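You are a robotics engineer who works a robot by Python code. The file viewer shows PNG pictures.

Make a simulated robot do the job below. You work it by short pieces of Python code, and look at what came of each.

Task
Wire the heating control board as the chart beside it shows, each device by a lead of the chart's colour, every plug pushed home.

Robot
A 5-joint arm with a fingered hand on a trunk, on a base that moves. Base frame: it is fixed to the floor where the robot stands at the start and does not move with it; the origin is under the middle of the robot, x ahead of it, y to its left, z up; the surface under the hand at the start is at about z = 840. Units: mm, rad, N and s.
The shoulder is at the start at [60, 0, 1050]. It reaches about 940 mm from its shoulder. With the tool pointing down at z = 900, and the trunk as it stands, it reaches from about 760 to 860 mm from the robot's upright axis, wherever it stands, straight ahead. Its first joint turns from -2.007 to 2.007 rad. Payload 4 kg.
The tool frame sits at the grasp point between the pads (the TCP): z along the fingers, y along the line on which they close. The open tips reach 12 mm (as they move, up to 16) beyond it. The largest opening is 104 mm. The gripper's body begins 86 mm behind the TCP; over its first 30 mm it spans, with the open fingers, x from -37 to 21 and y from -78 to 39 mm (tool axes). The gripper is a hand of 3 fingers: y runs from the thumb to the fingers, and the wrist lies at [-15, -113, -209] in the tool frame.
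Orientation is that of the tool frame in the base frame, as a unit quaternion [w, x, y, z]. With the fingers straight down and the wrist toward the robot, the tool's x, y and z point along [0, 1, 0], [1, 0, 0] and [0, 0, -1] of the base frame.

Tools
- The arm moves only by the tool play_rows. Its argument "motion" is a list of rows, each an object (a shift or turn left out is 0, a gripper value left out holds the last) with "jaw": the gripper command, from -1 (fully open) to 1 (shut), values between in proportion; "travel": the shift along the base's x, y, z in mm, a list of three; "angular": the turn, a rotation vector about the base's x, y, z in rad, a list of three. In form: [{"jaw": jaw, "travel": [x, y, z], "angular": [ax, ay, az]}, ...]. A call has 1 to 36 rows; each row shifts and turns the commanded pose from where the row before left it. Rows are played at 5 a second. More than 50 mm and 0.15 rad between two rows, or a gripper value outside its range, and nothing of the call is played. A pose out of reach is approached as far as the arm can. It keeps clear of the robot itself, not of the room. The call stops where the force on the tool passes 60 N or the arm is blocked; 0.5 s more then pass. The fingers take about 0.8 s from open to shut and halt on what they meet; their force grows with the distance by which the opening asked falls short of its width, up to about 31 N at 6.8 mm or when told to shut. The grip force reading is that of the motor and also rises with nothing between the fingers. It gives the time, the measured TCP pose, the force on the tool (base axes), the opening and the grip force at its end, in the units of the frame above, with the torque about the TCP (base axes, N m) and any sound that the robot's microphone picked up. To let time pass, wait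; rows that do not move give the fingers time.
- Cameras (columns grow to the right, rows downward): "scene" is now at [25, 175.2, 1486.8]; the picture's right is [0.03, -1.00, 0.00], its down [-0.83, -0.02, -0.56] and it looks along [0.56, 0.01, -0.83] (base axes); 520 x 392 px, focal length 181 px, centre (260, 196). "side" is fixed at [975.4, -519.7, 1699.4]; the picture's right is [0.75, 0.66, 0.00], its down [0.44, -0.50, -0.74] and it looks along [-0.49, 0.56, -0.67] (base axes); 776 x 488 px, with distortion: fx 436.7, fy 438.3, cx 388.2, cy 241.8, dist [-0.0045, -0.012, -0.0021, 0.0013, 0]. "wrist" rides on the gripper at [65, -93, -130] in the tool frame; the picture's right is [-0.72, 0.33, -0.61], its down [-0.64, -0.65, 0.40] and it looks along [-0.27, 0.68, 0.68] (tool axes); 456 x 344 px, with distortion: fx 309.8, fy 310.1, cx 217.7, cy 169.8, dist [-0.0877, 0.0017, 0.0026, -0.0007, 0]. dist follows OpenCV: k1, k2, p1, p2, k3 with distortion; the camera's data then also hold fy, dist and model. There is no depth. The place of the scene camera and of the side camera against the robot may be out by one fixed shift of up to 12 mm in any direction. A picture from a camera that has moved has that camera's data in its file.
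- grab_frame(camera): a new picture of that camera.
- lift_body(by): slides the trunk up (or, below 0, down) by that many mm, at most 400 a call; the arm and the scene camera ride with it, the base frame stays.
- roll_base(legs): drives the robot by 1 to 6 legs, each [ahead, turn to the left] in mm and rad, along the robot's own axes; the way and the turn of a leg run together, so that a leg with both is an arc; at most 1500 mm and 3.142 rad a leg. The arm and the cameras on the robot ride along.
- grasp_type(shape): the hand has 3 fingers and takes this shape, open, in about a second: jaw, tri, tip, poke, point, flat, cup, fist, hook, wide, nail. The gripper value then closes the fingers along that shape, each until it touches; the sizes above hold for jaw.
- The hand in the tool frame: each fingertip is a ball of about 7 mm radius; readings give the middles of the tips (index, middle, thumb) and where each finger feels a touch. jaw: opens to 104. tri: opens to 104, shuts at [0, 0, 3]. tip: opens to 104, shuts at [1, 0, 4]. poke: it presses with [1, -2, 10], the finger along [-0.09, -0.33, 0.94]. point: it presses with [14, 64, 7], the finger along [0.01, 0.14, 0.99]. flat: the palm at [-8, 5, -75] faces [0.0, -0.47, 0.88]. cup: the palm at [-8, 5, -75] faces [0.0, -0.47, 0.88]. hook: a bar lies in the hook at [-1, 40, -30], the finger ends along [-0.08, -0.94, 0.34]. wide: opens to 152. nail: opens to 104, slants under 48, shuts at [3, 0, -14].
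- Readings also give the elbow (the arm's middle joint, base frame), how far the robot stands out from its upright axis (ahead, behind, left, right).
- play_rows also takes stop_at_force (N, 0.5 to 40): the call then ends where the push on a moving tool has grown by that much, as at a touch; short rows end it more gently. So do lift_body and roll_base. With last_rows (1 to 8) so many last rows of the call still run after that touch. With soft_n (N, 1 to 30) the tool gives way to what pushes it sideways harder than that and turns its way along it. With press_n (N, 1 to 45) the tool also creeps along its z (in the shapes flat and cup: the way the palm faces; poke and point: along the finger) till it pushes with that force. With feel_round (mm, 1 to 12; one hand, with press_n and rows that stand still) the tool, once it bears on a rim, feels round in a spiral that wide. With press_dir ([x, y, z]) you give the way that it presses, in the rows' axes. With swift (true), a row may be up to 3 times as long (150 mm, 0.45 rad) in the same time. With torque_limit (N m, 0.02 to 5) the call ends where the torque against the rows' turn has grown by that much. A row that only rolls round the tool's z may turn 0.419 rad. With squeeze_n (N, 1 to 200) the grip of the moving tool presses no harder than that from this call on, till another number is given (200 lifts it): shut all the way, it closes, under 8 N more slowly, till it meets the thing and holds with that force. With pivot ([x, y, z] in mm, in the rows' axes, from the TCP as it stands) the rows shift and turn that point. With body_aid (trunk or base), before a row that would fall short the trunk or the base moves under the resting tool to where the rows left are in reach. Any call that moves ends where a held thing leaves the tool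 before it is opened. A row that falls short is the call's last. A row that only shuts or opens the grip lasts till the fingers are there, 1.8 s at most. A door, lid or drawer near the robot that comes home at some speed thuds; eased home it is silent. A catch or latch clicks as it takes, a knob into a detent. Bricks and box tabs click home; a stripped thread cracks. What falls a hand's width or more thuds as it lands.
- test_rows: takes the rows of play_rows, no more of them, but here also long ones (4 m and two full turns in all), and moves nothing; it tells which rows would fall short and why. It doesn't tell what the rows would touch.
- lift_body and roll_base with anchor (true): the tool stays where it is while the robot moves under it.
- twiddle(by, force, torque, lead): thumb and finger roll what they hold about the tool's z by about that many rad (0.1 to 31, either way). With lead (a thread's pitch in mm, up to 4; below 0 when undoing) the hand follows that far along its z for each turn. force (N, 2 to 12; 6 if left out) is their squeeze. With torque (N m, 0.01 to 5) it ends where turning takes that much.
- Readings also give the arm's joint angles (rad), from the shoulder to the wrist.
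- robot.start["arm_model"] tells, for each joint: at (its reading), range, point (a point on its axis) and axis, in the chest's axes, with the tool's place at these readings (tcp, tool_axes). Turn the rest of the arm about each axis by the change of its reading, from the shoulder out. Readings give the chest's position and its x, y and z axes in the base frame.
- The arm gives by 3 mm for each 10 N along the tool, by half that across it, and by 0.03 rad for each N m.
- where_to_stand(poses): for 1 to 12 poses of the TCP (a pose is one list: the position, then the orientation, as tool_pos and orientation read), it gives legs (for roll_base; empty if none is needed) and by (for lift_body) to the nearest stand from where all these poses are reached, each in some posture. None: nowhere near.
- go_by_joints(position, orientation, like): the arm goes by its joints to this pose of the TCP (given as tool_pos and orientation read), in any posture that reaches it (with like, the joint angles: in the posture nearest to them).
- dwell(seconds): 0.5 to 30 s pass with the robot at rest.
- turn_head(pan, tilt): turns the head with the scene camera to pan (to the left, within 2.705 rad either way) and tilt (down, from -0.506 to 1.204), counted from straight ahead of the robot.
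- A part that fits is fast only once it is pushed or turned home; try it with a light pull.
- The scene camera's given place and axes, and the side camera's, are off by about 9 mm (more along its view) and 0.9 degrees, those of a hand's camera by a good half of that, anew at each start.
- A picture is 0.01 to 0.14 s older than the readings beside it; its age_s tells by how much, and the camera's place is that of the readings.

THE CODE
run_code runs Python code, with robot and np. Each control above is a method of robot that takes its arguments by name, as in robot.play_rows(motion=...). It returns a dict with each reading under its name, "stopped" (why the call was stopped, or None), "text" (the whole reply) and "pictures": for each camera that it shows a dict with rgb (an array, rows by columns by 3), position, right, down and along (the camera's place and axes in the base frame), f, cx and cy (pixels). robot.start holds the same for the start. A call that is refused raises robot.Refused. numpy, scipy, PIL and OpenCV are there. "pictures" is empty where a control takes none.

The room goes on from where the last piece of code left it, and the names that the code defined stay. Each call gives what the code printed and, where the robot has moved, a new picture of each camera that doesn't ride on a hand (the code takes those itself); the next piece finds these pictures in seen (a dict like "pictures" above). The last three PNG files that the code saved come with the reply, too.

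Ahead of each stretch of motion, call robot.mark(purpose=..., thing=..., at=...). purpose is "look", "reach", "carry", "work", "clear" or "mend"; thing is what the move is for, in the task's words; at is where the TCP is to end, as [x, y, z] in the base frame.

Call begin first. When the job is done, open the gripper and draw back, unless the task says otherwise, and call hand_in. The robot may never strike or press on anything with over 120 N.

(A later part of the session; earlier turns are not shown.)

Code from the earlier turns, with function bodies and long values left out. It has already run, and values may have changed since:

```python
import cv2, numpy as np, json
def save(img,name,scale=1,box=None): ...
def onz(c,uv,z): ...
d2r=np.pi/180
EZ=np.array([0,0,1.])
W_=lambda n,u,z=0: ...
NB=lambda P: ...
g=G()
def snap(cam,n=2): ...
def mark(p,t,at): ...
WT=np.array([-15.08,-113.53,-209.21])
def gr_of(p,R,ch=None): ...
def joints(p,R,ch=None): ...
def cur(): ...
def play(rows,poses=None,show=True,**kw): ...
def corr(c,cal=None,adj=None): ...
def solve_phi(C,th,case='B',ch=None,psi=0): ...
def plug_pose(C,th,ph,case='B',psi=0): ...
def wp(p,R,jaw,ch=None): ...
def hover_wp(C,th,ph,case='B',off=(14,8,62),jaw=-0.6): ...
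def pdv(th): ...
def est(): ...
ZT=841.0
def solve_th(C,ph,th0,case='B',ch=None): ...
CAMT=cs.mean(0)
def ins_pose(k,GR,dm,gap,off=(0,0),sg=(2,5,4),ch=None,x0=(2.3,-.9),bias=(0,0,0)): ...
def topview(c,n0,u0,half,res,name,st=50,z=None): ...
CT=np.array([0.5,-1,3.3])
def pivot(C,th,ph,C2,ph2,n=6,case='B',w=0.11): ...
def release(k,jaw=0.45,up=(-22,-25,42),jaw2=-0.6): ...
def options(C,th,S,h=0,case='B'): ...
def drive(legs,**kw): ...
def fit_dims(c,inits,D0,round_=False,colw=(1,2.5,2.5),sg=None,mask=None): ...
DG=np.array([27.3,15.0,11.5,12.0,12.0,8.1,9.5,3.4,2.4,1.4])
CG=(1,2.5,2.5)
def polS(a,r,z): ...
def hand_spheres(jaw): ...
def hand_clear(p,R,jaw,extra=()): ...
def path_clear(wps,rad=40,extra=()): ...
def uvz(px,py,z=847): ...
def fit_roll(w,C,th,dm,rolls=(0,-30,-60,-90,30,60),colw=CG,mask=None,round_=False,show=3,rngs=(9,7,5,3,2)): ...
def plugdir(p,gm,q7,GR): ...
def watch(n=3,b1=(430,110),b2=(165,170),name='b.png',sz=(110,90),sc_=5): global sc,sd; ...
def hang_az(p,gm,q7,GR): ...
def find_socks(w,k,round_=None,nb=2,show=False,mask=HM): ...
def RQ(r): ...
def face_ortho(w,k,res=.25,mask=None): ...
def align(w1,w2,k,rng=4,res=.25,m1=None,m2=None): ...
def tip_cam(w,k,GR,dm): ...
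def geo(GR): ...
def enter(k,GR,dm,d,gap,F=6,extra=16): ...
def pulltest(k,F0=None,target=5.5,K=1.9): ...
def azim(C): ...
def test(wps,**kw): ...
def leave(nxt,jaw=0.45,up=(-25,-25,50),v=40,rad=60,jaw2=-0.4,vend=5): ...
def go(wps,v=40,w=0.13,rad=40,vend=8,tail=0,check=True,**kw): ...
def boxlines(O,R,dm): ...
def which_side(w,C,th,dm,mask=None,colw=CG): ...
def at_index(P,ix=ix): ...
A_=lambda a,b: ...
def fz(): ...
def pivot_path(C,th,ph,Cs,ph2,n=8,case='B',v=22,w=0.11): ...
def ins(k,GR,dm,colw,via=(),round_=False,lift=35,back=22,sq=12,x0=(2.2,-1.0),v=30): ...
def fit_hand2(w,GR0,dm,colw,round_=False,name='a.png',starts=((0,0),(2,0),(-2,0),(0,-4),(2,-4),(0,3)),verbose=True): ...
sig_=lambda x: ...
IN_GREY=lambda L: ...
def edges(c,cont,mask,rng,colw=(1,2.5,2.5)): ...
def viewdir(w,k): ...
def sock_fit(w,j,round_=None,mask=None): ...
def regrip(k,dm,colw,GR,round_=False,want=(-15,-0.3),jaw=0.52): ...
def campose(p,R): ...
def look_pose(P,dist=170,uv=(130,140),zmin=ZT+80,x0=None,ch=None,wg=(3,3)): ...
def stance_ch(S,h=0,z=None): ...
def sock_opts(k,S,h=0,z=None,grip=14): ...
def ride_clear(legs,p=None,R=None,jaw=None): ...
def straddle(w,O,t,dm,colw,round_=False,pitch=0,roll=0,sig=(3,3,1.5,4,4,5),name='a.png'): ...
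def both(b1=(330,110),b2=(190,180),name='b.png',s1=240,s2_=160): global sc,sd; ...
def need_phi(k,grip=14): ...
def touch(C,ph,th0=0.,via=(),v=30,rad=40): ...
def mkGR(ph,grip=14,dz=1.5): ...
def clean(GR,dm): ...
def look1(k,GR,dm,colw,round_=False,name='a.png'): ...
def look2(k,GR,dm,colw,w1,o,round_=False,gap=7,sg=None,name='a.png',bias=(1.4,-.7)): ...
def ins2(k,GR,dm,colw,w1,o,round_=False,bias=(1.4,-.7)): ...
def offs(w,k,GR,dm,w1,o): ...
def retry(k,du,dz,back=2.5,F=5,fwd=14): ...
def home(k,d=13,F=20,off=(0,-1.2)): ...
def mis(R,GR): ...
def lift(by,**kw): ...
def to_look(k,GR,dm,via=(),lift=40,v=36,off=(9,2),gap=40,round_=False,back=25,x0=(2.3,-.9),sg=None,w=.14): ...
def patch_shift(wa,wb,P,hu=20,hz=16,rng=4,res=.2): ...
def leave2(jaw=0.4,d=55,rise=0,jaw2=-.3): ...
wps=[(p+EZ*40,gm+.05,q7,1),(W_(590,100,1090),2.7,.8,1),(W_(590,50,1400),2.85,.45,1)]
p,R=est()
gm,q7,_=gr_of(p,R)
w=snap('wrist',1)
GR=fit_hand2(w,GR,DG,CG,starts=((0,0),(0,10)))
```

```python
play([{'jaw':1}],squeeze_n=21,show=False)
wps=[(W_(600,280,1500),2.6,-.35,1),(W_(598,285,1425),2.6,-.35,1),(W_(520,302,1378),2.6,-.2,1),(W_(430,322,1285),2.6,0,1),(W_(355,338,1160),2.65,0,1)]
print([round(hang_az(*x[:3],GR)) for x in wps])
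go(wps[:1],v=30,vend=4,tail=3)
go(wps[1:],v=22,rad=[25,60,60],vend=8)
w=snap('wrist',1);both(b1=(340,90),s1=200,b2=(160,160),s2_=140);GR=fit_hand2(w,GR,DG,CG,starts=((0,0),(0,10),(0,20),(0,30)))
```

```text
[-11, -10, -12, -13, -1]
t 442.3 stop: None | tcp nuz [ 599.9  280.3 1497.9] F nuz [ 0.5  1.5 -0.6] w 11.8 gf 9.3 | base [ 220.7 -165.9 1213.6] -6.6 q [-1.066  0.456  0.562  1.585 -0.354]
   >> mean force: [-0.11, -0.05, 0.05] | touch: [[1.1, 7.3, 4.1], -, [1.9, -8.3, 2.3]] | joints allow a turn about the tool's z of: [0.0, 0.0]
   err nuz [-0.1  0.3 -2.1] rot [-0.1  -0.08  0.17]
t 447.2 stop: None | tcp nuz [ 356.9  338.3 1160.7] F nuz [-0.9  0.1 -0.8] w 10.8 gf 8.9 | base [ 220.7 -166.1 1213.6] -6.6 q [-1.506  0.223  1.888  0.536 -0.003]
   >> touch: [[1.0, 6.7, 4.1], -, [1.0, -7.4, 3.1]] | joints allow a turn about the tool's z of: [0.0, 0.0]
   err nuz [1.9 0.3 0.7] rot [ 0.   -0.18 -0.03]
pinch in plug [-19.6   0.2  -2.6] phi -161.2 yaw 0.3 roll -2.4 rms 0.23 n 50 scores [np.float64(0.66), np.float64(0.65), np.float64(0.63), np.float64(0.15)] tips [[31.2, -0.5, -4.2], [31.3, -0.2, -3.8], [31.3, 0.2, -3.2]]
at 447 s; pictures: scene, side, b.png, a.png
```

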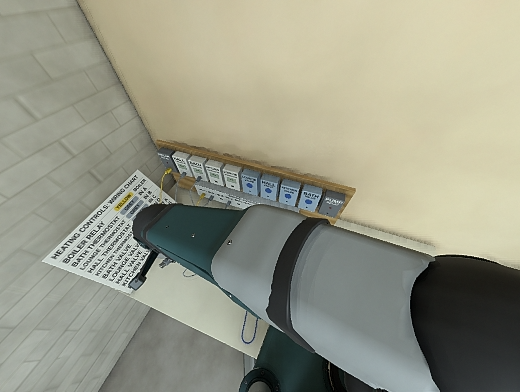

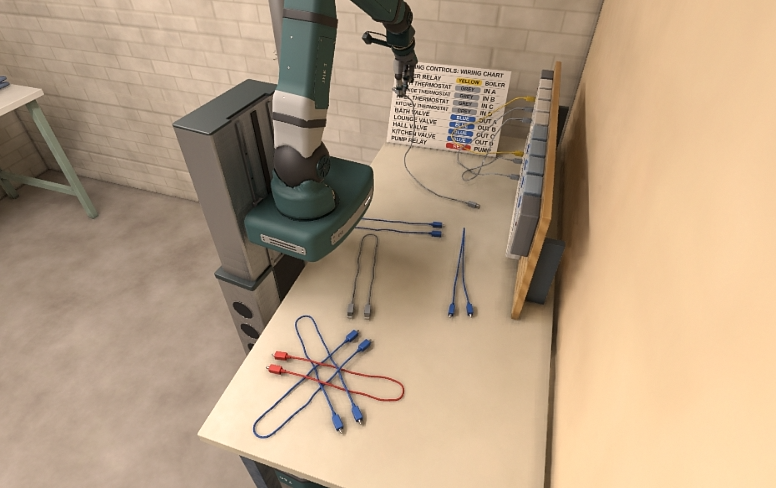

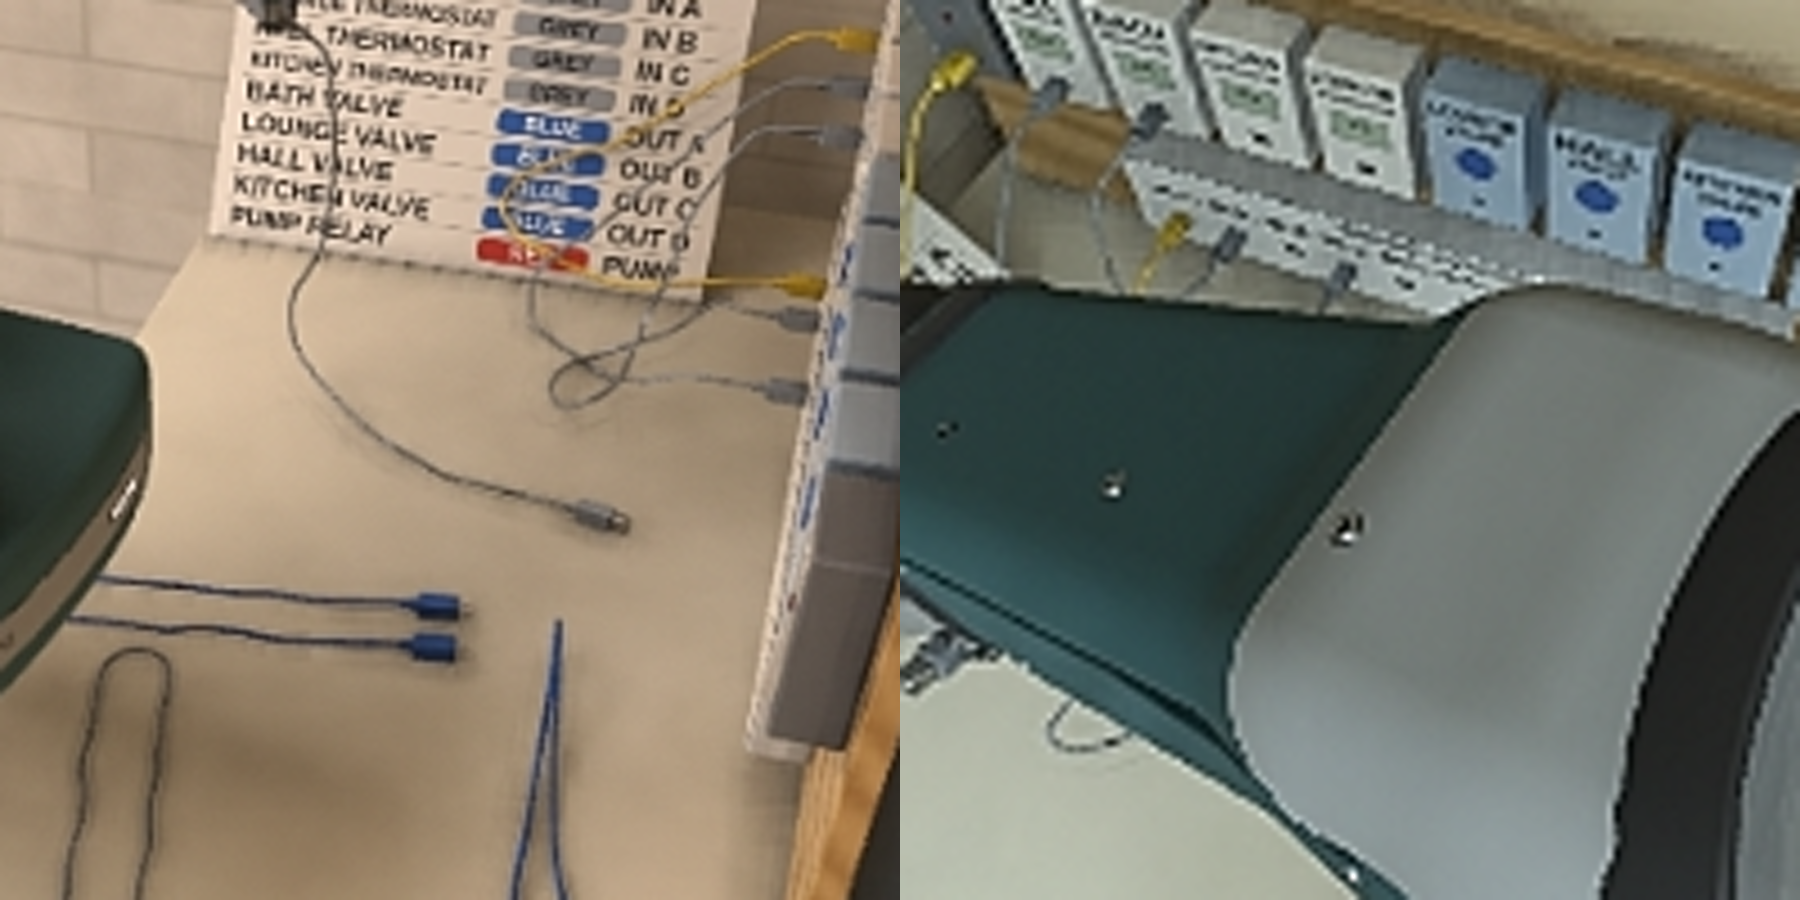

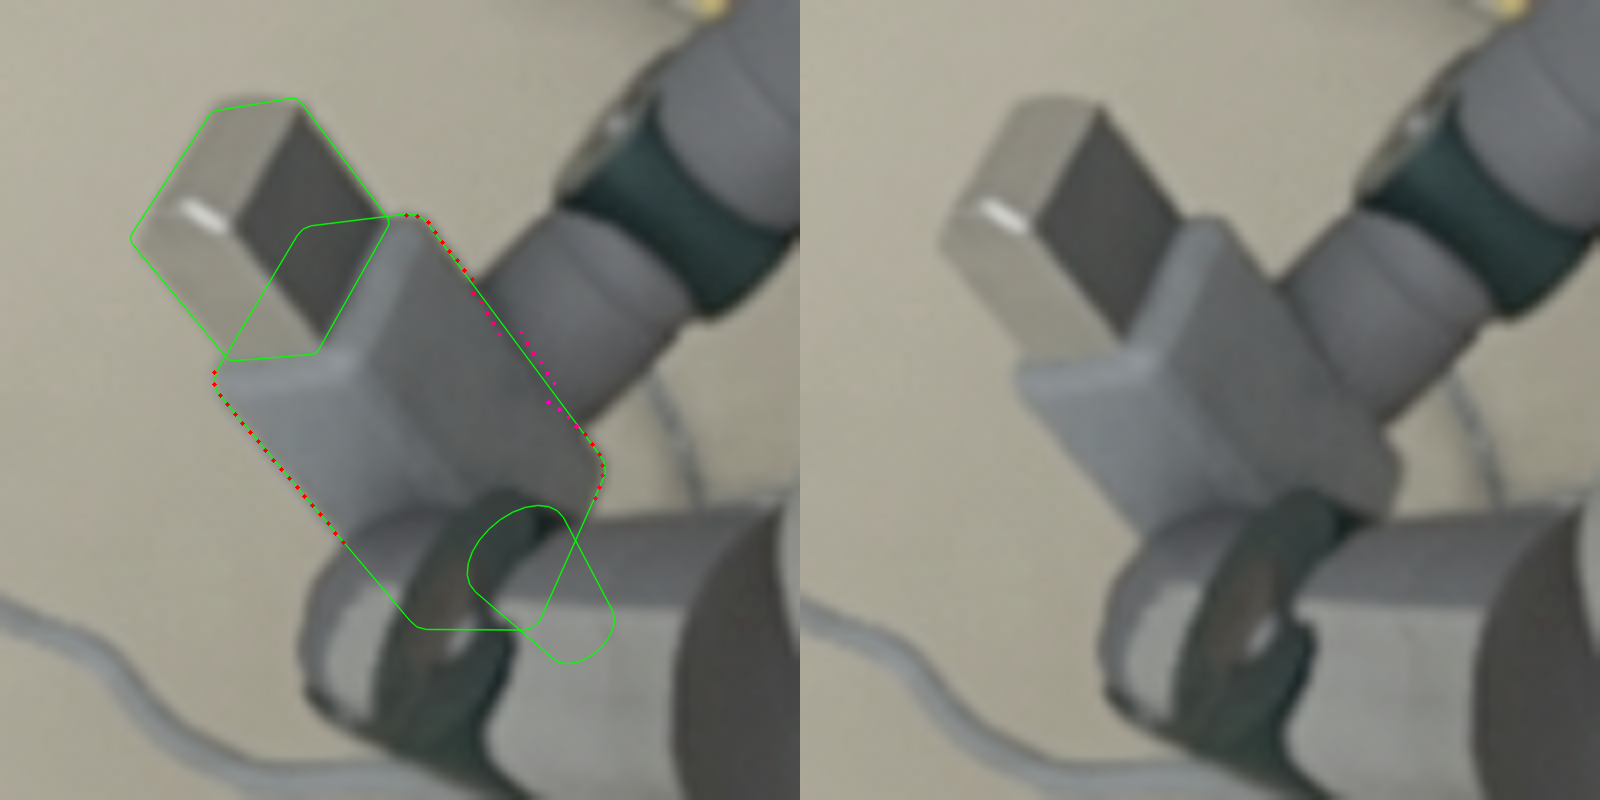

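```python
C=W_(590,190,ZT+10.5);ph=12*d2r;th=solve_th(C,ph,-50*d2r,'A');p1,R1=plug_pose(C,th,ph,'A');e=wp(p1,R1,1);print(th/d2r,e[1:],joints(p1,R1),NB(p1+R1@WT),NB(p1+R1@CAMT[:3]))
wps=[(W_(345,330,1060),2.9,-.7,1),(W_(420,260,965),3.35,-1.9,1),(p1+W_(-45,25,45),e[1],e[2]+.1,1),(p1+EZ*14,)+e[1:],e]
print(path_clear(wps,[60,60,30,8],[('table',(-530,200,-620,790,0,ZT))]),[plugdir(*x[:3],GR) for x in wps],test(wps,v=34,w=.145,rad=[60,60,30,8]))
```

```text
-52.611033628335846 (3.8158386715247476, -2.802080464466286, 1) (array([-1.036,  1.232,  1.163,  1.42 , -2.802]), 620.9110709861479) [ 643.326  305.544 1056.127] [685.025 217.69  996.713]
(2.7, 'table', array([  0., -14.,   3.])) [(-155, 8, -24), (-95, 27, -30), (-52, 34, 1), (-53, 31, 2), (-53, 31, 2)] every row is in reach
fingertips at the last pose, as now bent (base frame): [[454.0, 403.0, 852.0], [442.0, 425.0, 912.0], [466.0, 425.0, 853.0]]
at 447 s; pictures: scene, side
```

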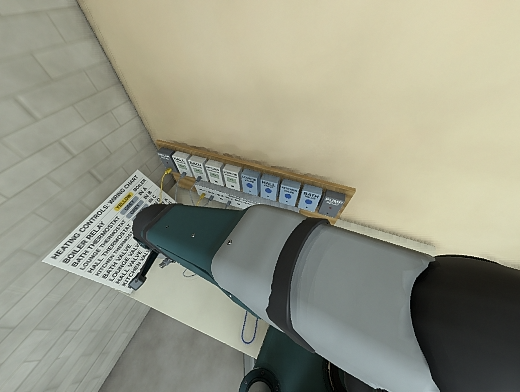

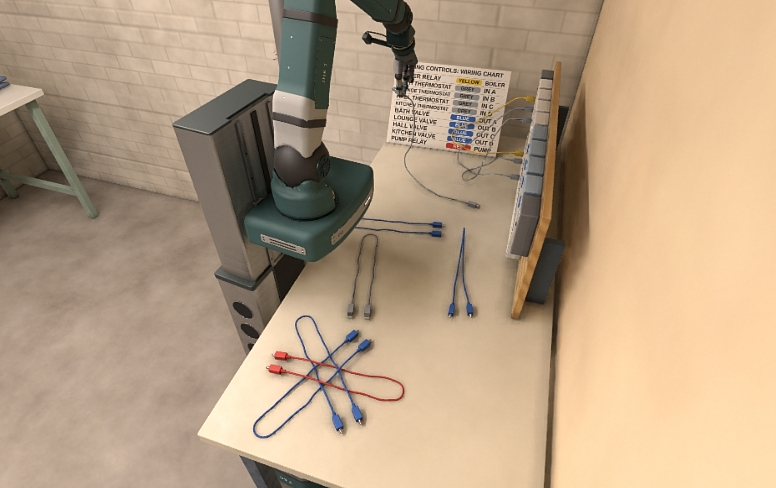

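```python
C=W_(582,186,ZT+10.8);th=solve_th(C,ph,-50*d2r,'A');p1,R1=plug_pose(C,th,ph,'A');e=wp(p1,R1,1)
wps=[(W_(345,330,1060),2.9,-.7,1),(W_(420,255,965),3.35,-1.9,1),(p1+W_(-45,22,45),e[1],e[2]+.1,1),(p1+EZ*14,)+e[1:],e]
go(wps,v=34,w=.145,rad=[60,60,30,8],vend=3)
both(b1=(340,120),s1=180,b2=(160,170),s2_=130)
w=snap('wrist',1);save(w['rgb'],'c.png',2)
```

```text
t 452.4 stop: None | tcp nuz [580.9 187.9 855. ] F nuz [0.6 0.1 0.3] w 10.7 gf 9.1 | base [ 220.6 -166.  1213.7] -6.6 q [-1.042  1.206  1.215  1.396 -2.801]
   >> touch: [[0.6, 8.8, 3.7], -, [0.6, -6.9, 2.6]] | joints allow a turn about the tool's z of: [0.0, 0.0]
   err nuz [0.4 1.6 0.1] rot [-0.02  0.08 -0.24]
at 453 s; pictures: scene, side, b.png, c.png
```

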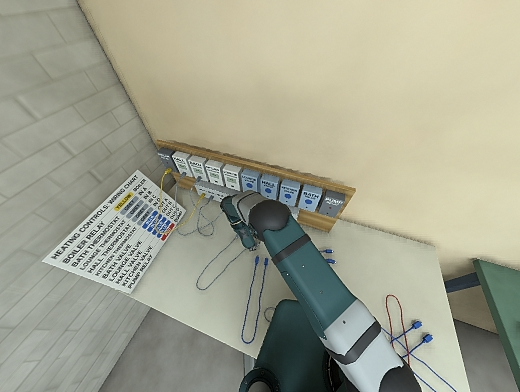

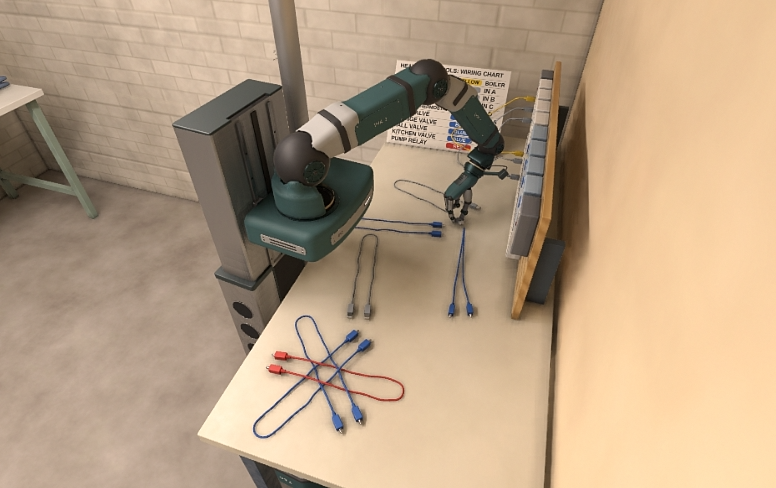

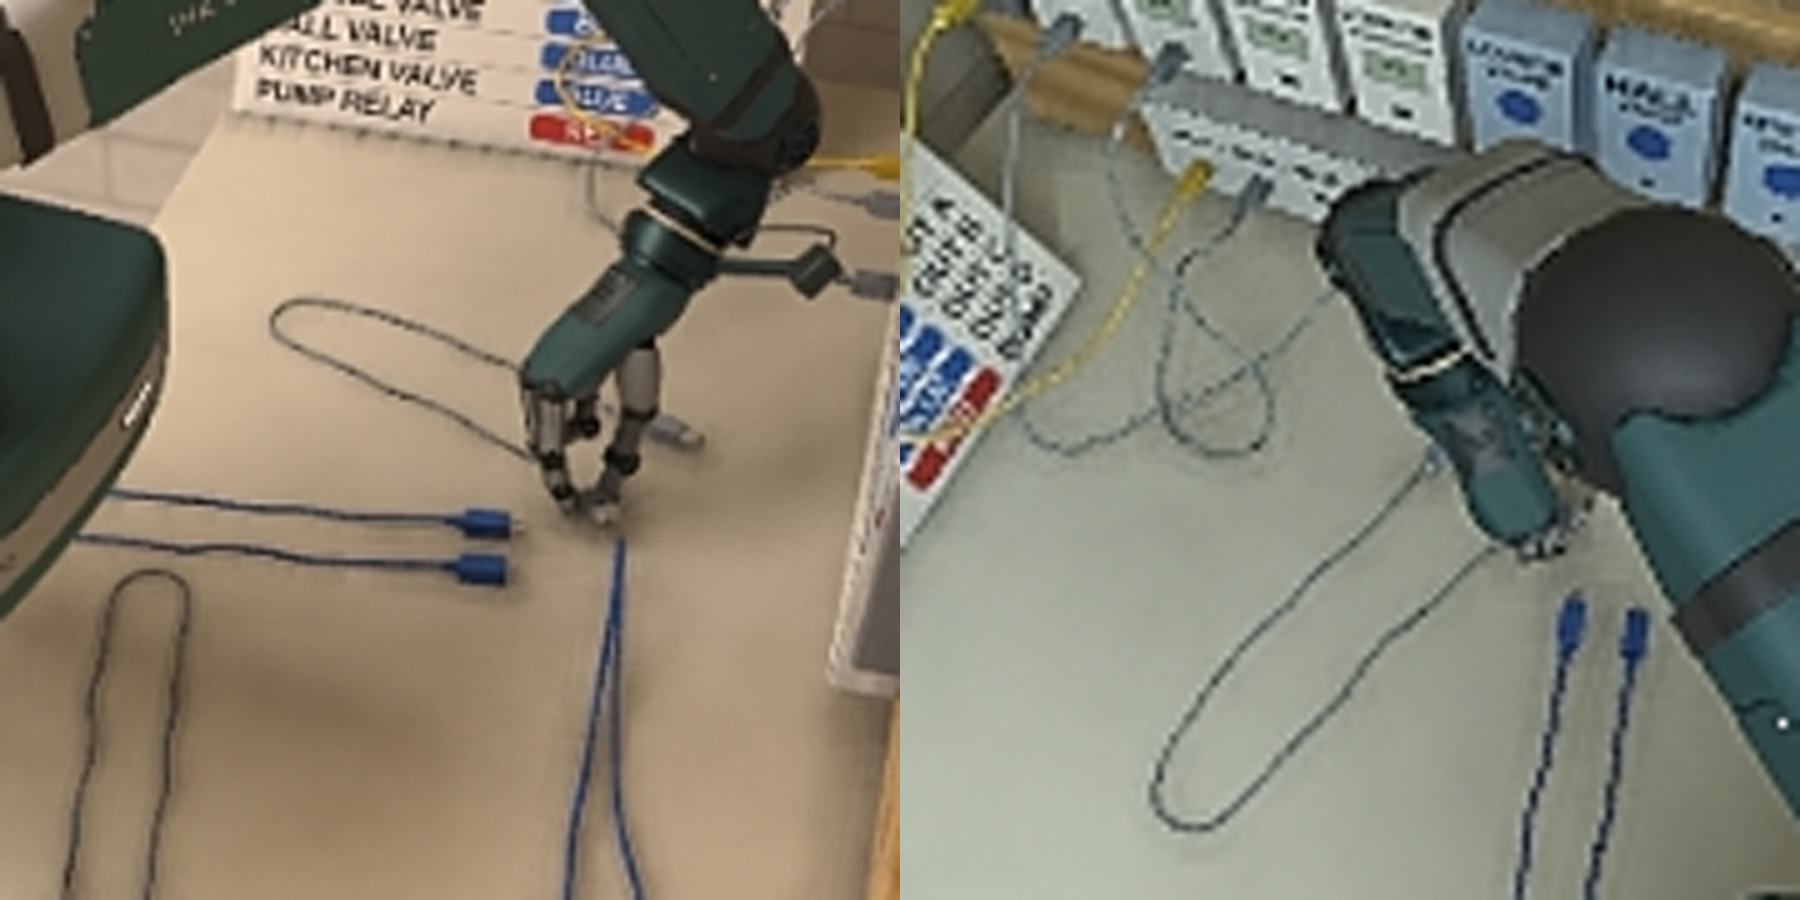

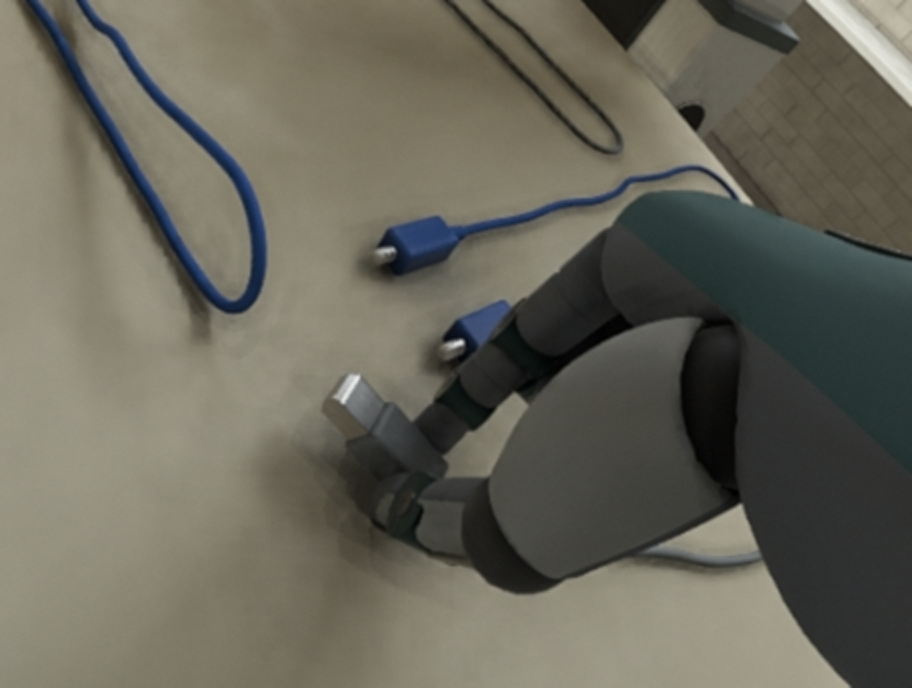

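```python
mark('clear','grey lead',cur()[0]+EZ*50)
play([{'jaw':.5}],show=False)
p,R=cur();gm,q7,_=gr_of(p,R);g.cmd=None
sd=snap('side',2);Pa=onz(corr(sd),(473,205.5),ZT+6);print(NB(Pa))
Cg=Pa.copy();Cg[2]=ZT+9.5;th=-27*d2r;ph=min(solve_phi(Cg,th),key=abs);print(ph/d2r)
hv=hover_wp(Cg,th,ph,off=(14,8,62),jaw=-0.3)
wps=[(p+EZ*40,gm,q7,.5),(W_(590,205,925),3.2,-1.5,0),hv]
print(path_clear(wps,[20,50],[('table',(-530,200,-620,790,0,ZT))]))
mark('reach','grey lead',Cg)
go(wps,v=36,w=.147,rad=[20,50])
w=snap('wrist',3);save(w['rgb'],'b.png',2)
topview(w,600,215,80,.18,'c.png',st=20)
O,t,Rp=fit_roll(w,Pa,th,DG,rolls=(0,90),show=2)
```

```text
[619.732 271.929 847.   ]
8.398461567700256
(14.8, 'table', array([  0., -19.,   3.]))
t 458.9 stop: None | tcp nuz [620.3 260.8 916.7] F nuz [ 0.  -0.4  0.1] w 65.5 gf 0.0 | base [ 220.9 -166.  1213.6] -6.6 q [-1.007  0.749  1.976 -0.239 -0.246]
   >> joints allow a turn about the tool's z of: [0.0, 0.0]
   err nuz [-0.6 -2.7 -0.5] rot [-0.38 -0.05 -0.03]
0 front [626.5 269.1 847.1] th -17.7 roll -1 pitch -1 rms 0.31 n 98 edge 0.91
90 front [628.4 270.  848.7] th -27.1 roll 105 pitch 20 rms 0.70 n 92 edge 0.82
at 459 s; pictures: scene, side, b.png, c.png, a.png
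```

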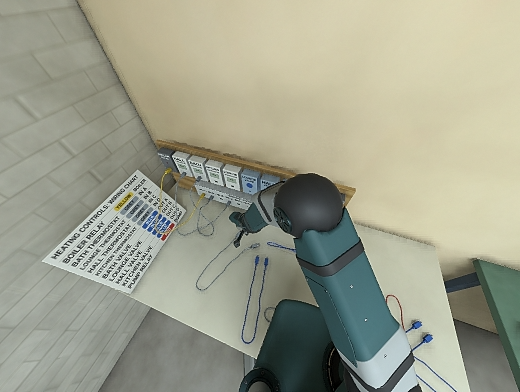

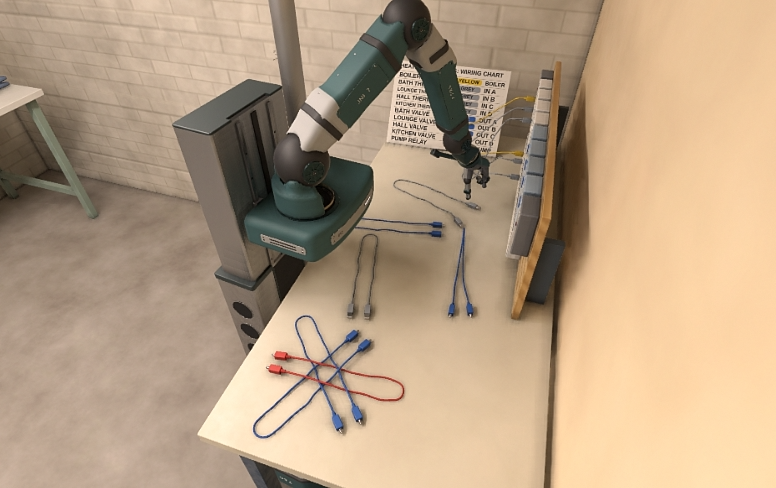

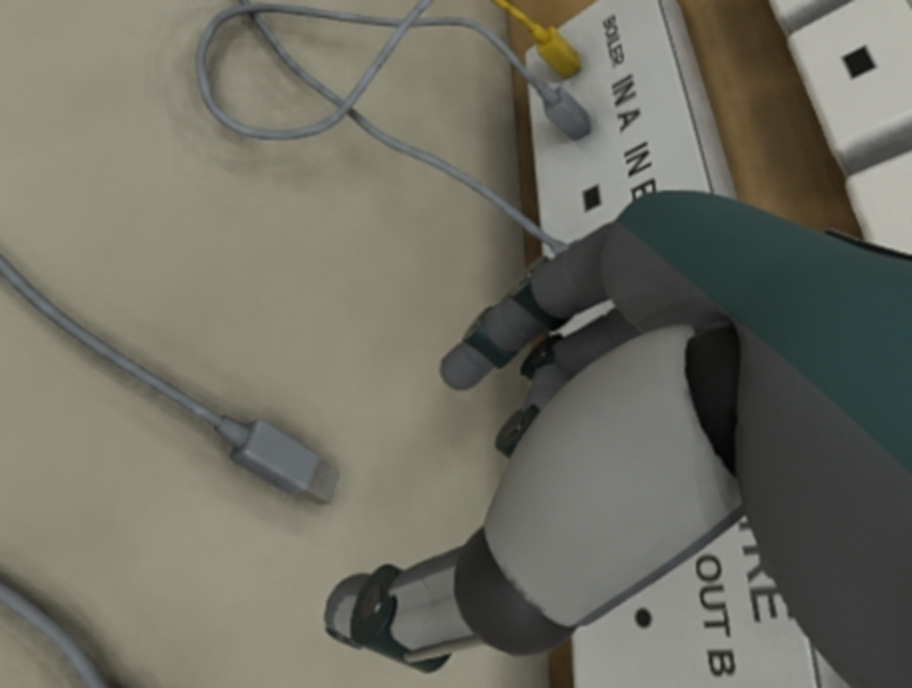

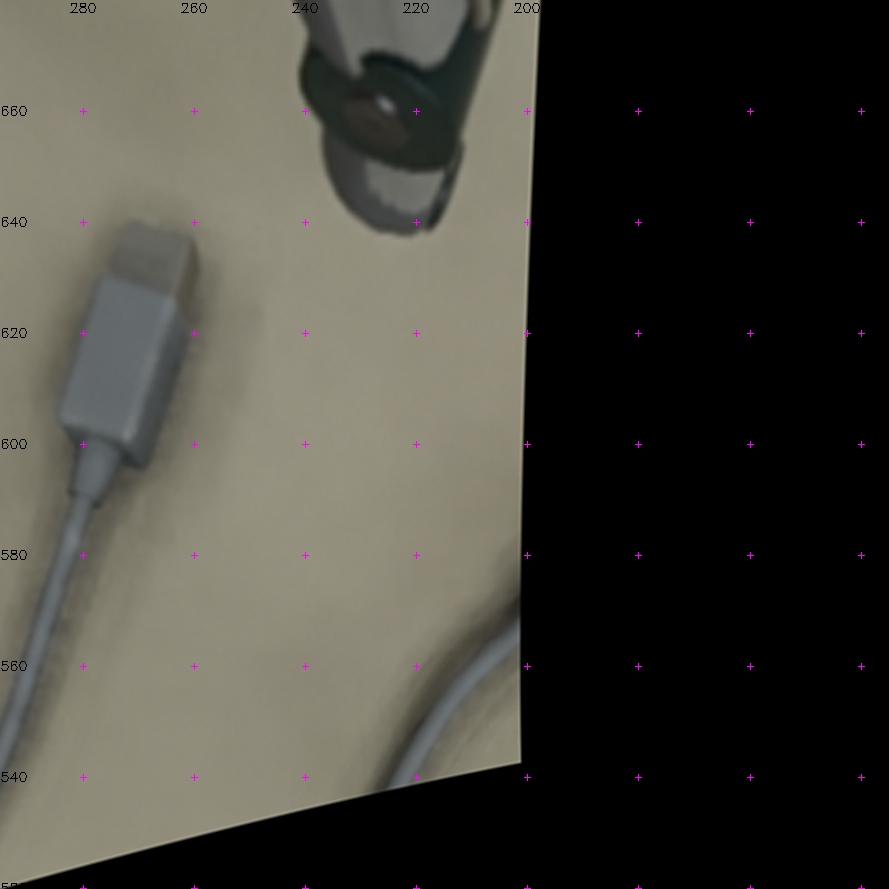

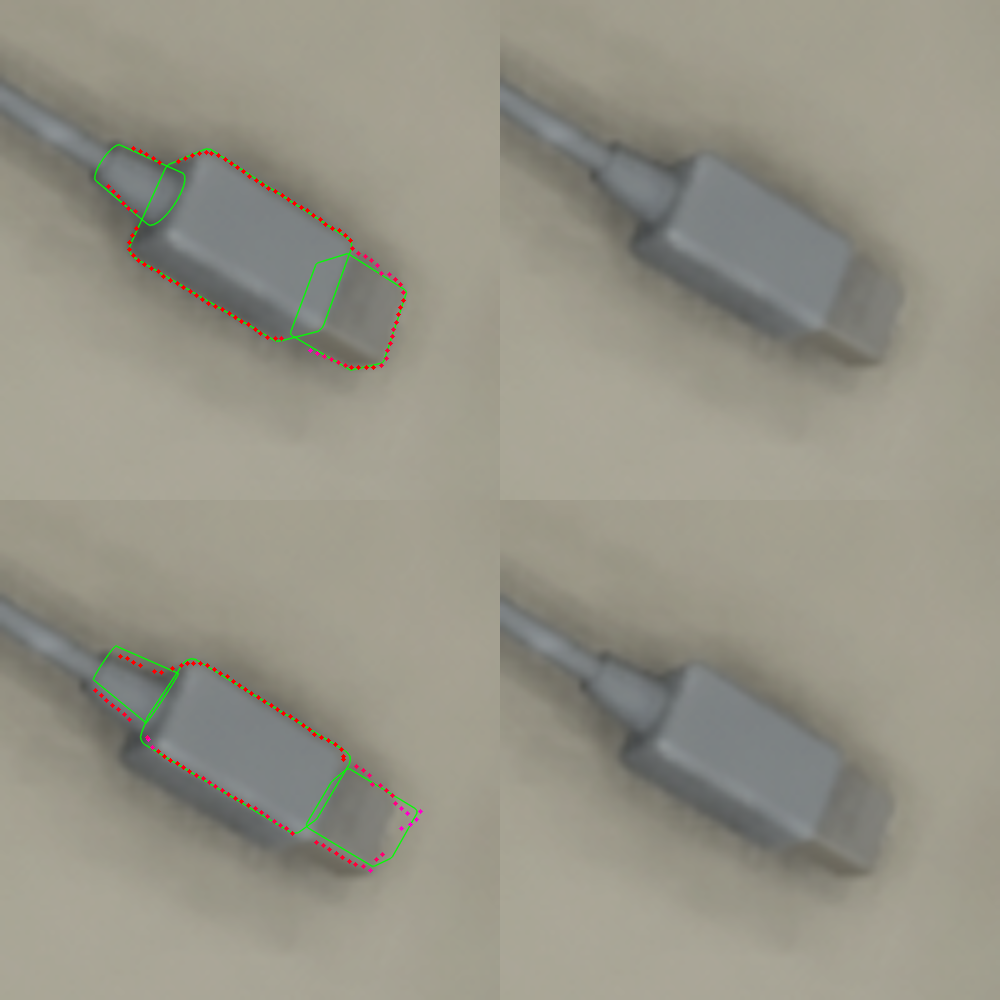

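```python
k='hInB';g.roll=0;pn=need_phi(k);print(pn/d2r)
def pick(O,t,pn,dm,colw,round_=False,grip=15,zc=9.2,extra=4,case='B',jaw=.42,sq=3.5,dz=-.8,name='a.png',drag=0):
    C=O-grip*pdv(t);C[2]=ZT+zc;ph=min(solve_phi(C,t,case),key=abs);p,R=plug_pose(C,t,ph,case);print('pick phi',ph/d2r)
    mark('reach',g.thing,p)
    go([wp(p+EZ*26,R,jaw),wp(p,R,jaw)],v=22,rad=12,vend=2)
    play([{'jaw':1}],squeeze_n=sq)
    p2=pn+extra*d2r*np.sign(pn-ph)
    if abs(pn-ph)>2*d2r:
        t2=solve_th(C,p2,t,case);C2=C+EZ*dz+pdv(t+np.pi/2)*drag*(t2-t)
        mark('carry',g.thing,C2);pivot(C,t,ph,C2,p2,n=5,case=case)
    w=snap('wrist',1)
    return fit_hand2(w,mkGR(pn,grip,2.) if case=='B' else mkGR(np.pi-pn,grip,-2.),dm,colw,round_,name=name,starts=((0,0),(0,3),(0,-3),(2,0),(-2,0)))
GR=pick(O,t,pn+1.5*d2r,DG,CG,drag=40)
```

```text
31.79113499483841
pick phi 14.828928751617644
t 460.2 stop: None | tcp nuz [611.5 273.8 854.5] F nuz [ 0.2 -0.4  0.2] w 29.7 gf 0.2 | base [ 220.8 -165.9 1213.6] -6.6 q [-1.045  0.922  1.915 -0.387 -0.419]
   >> joints allow a turn about the tool's z of: [0.0, 0.0]
   err nuz [-0.6 -0.9  1. ] rot [-0.13 -0.21  0.12]
t 461.7 stop: None | tcp nuz [611.2 273.4 854.6] F nuz [-0.2 -0.2  0.2] w 8.6 gf 3.6 | base [ 220.7 -166.  1213.6] -6.6 q [-1.045  0.922  1.916 -0.387 -0.417]
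   >> mean force: [0.02, 0.07, 0.12] | touch: [[0.1, 7.7, 3.3], -, [-0.2, -7.7, 3.0]] | joints allow a turn about the tool's z of: [0.0, 0.0]
t 463.5 stop: None | tcp nuz [614.7 287.4 853.9] F nuz [0.5 0.2 1.3] w 8.2 gf 4.0 | base [ 220.7 -166.  1213.6] -6.6 q [-1.089  0.981  1.965 -0.682 -0.904]
   >> touch: [[1.0, 7.3, 4.0], -, [0.7, -9.2, 4.2]] | joints allow a turn about the tool's z of: [0.0, 0.0]
   err nuz [-0.5 -1.7  1.6] rot [-0.22 -0.03 -0.  ]
pinch in plug [-14.7   0.6   3.9] phi 37.8 yaw -0.6 roll 6.0 rms 0.32 n 45 scores [np.float64(0.7), np.float64(0.69), np.float64(0.69), np.float64(0.68), np.float64(0.68)] tips [[-18.2, -1.7, 22.8], [-18.0, -1.6, 23.0], [-18.1, -1.6, 23.0]]
at 463 s; pictures: scene, side, a.png
```

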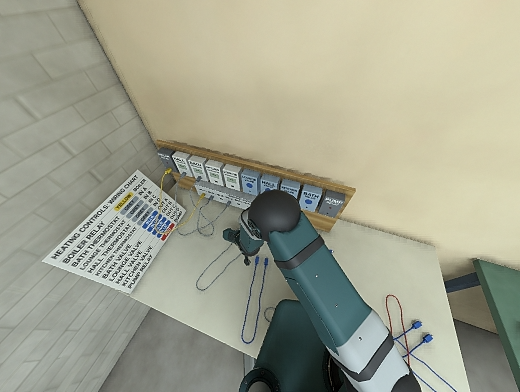

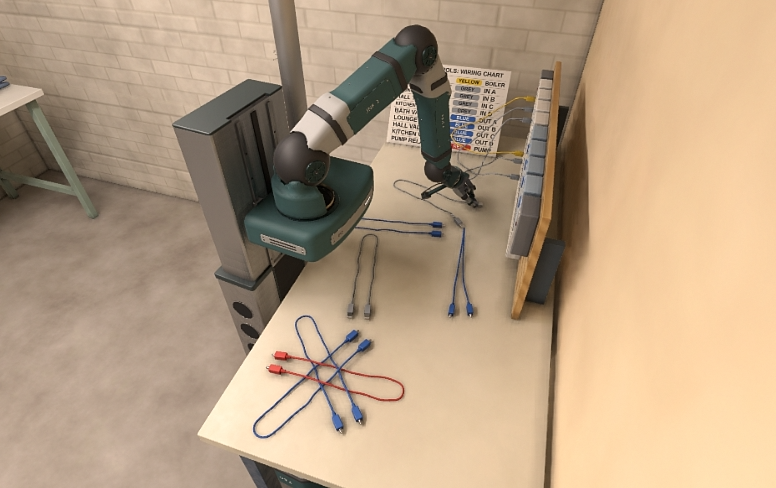

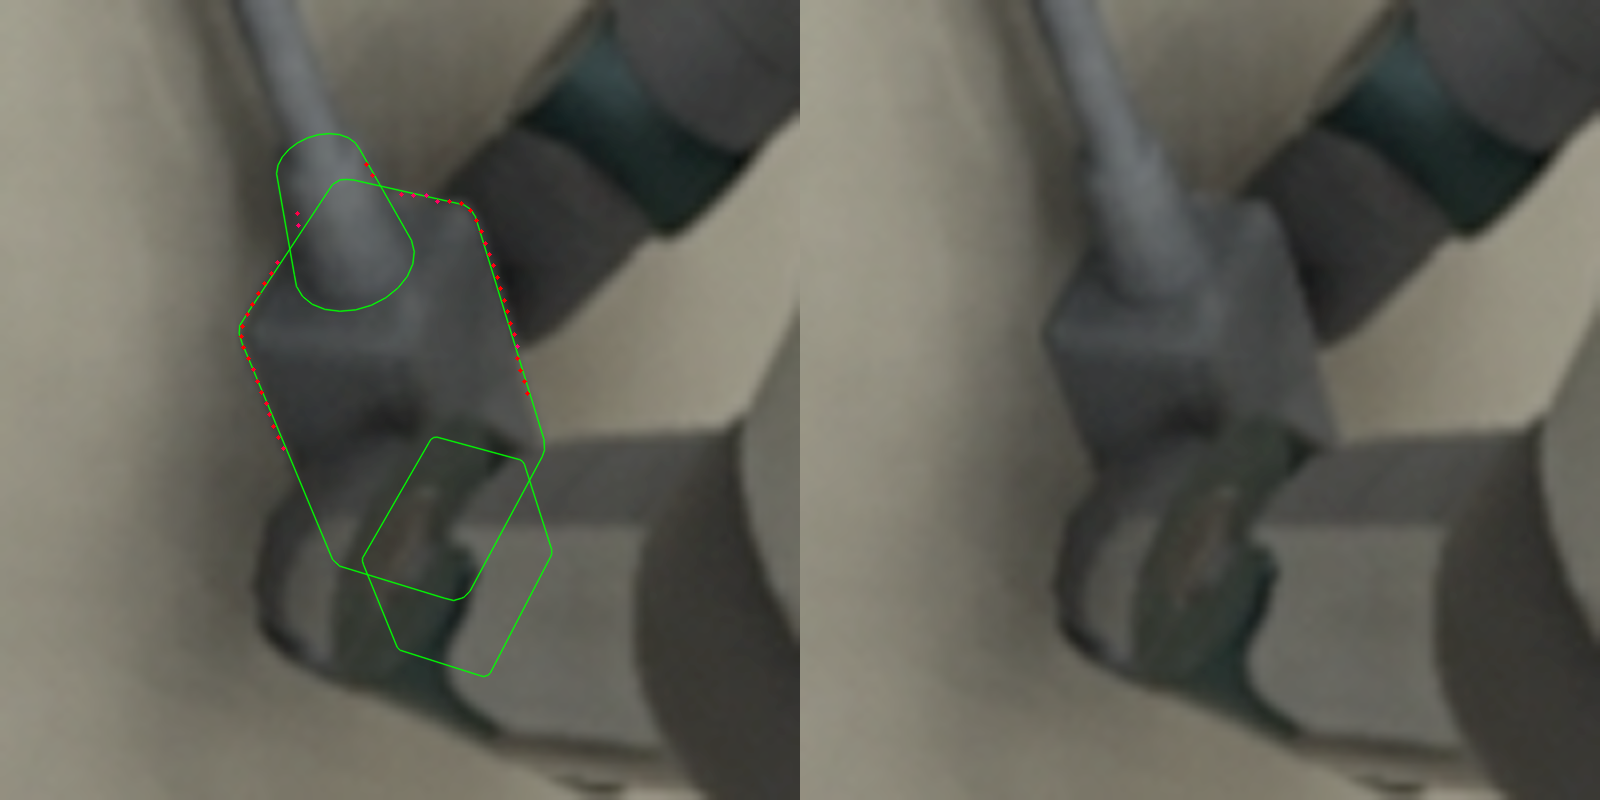

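```python
p,R=cur();C=p+R@CT;g.cmd=None;ph=37.3*d2r;t=solve_th(C,ph,0.)
pivot(C,t,ph,C-EZ*1.6,31.5*d2r,n=2)
play([{'jaw':1}],squeeze_n=12,show=False)
w=snap('wrist',1);GR=fit_hand2(w,mkGR(34*d2r,14.7,3),DG,CG,starts=((0,0),(0,3),(2,0)),name='b.png')
Gc=clean(GR,DG);pi_,Ri=ins_pose(k,Gc,DG,40,(9,2));e=wp(pi_,Ri,1)
to_look(k,Gc,DG,via=[(W_(630,350,935),e[1],e[2],1)],lift=40,v=30,back=18)
w1,GR,o=look1(k,GR,DG,CG);save(w1['rgb'],'c.png',2)
```

```text
t 464.2 stop: None | tcp nuz [614.6 288.7 852.6] F nuz [0.4 0.5 3.1] w 8.2 gf 3.5 | base [ 220.7 -166.2 1213.7] -6.6 q [-1.082  0.967  1.939 -0.592 -0.792]
   >> touch: [[0.3, 5.8, 3.6], -, [-0.1, -9.1, 2.3]] | joints allow a turn about the tool's z of: [0.0, 0.0]
   err nuz [-0.5  1.1  0.1] rot [ 0.24 -0.12 -0.21]
pinch in plug [-15.    0.5   2.8] phi 32.5 yaw 0.8 roll 5.3 rms 0.29 n 45 scores [np.float64(0.73), np.float64(0.72), np.float64(0.72)] tips [[-20.7, -0.9, 20.3], [-20.9, -1.1, 20.2], [-21.2, -1.4, 20.2]]
clear (58.3, 'hub', array([  0., -14.,   3.])) mis [ 0.3 -2.7  2. ]
t 467.1 stop: None | tcp nuz [671.7 431.7 922.6] F nuz [-0.1  0.2 -1.2] w 9.7 gf 12.4 | base [ 221.  -166.  1213.6] -6.6 q [-1.129  1.04   1.377 -0.084 -0.754]
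   >> touch: [[1.0, 7.6, 3.7], -, [-0.4, -9.0, 2.2]] | joints allow a turn about the tool's z of: [0.0, 0.0]
   err nuz [-0.2 -0.2 -1.2] rot [-0.01  0.21 -0.1 ]
pinch in plug [-14.7   0.3   3.3] phi 30.5 yaw -0.9 roll 3.9 rms 0.25 n 52 scores [np.float64(0.77), np.float64(0.77), np.float64(0.77)] tips [[-20.8, -1.5, 19.9], [-21.1, -1.9, 19.6], [-21.2, -2.0, 19.6]]
    hInB du 0.3 dz 2.4 area 124 size 13.4 x 9.4 True
  tip-model [-40.5  10.8   2.4] mis [ 0.3 -0.9  1.9]
at 468 s; pictures: scene, side, b.png, a.png, c.png
```

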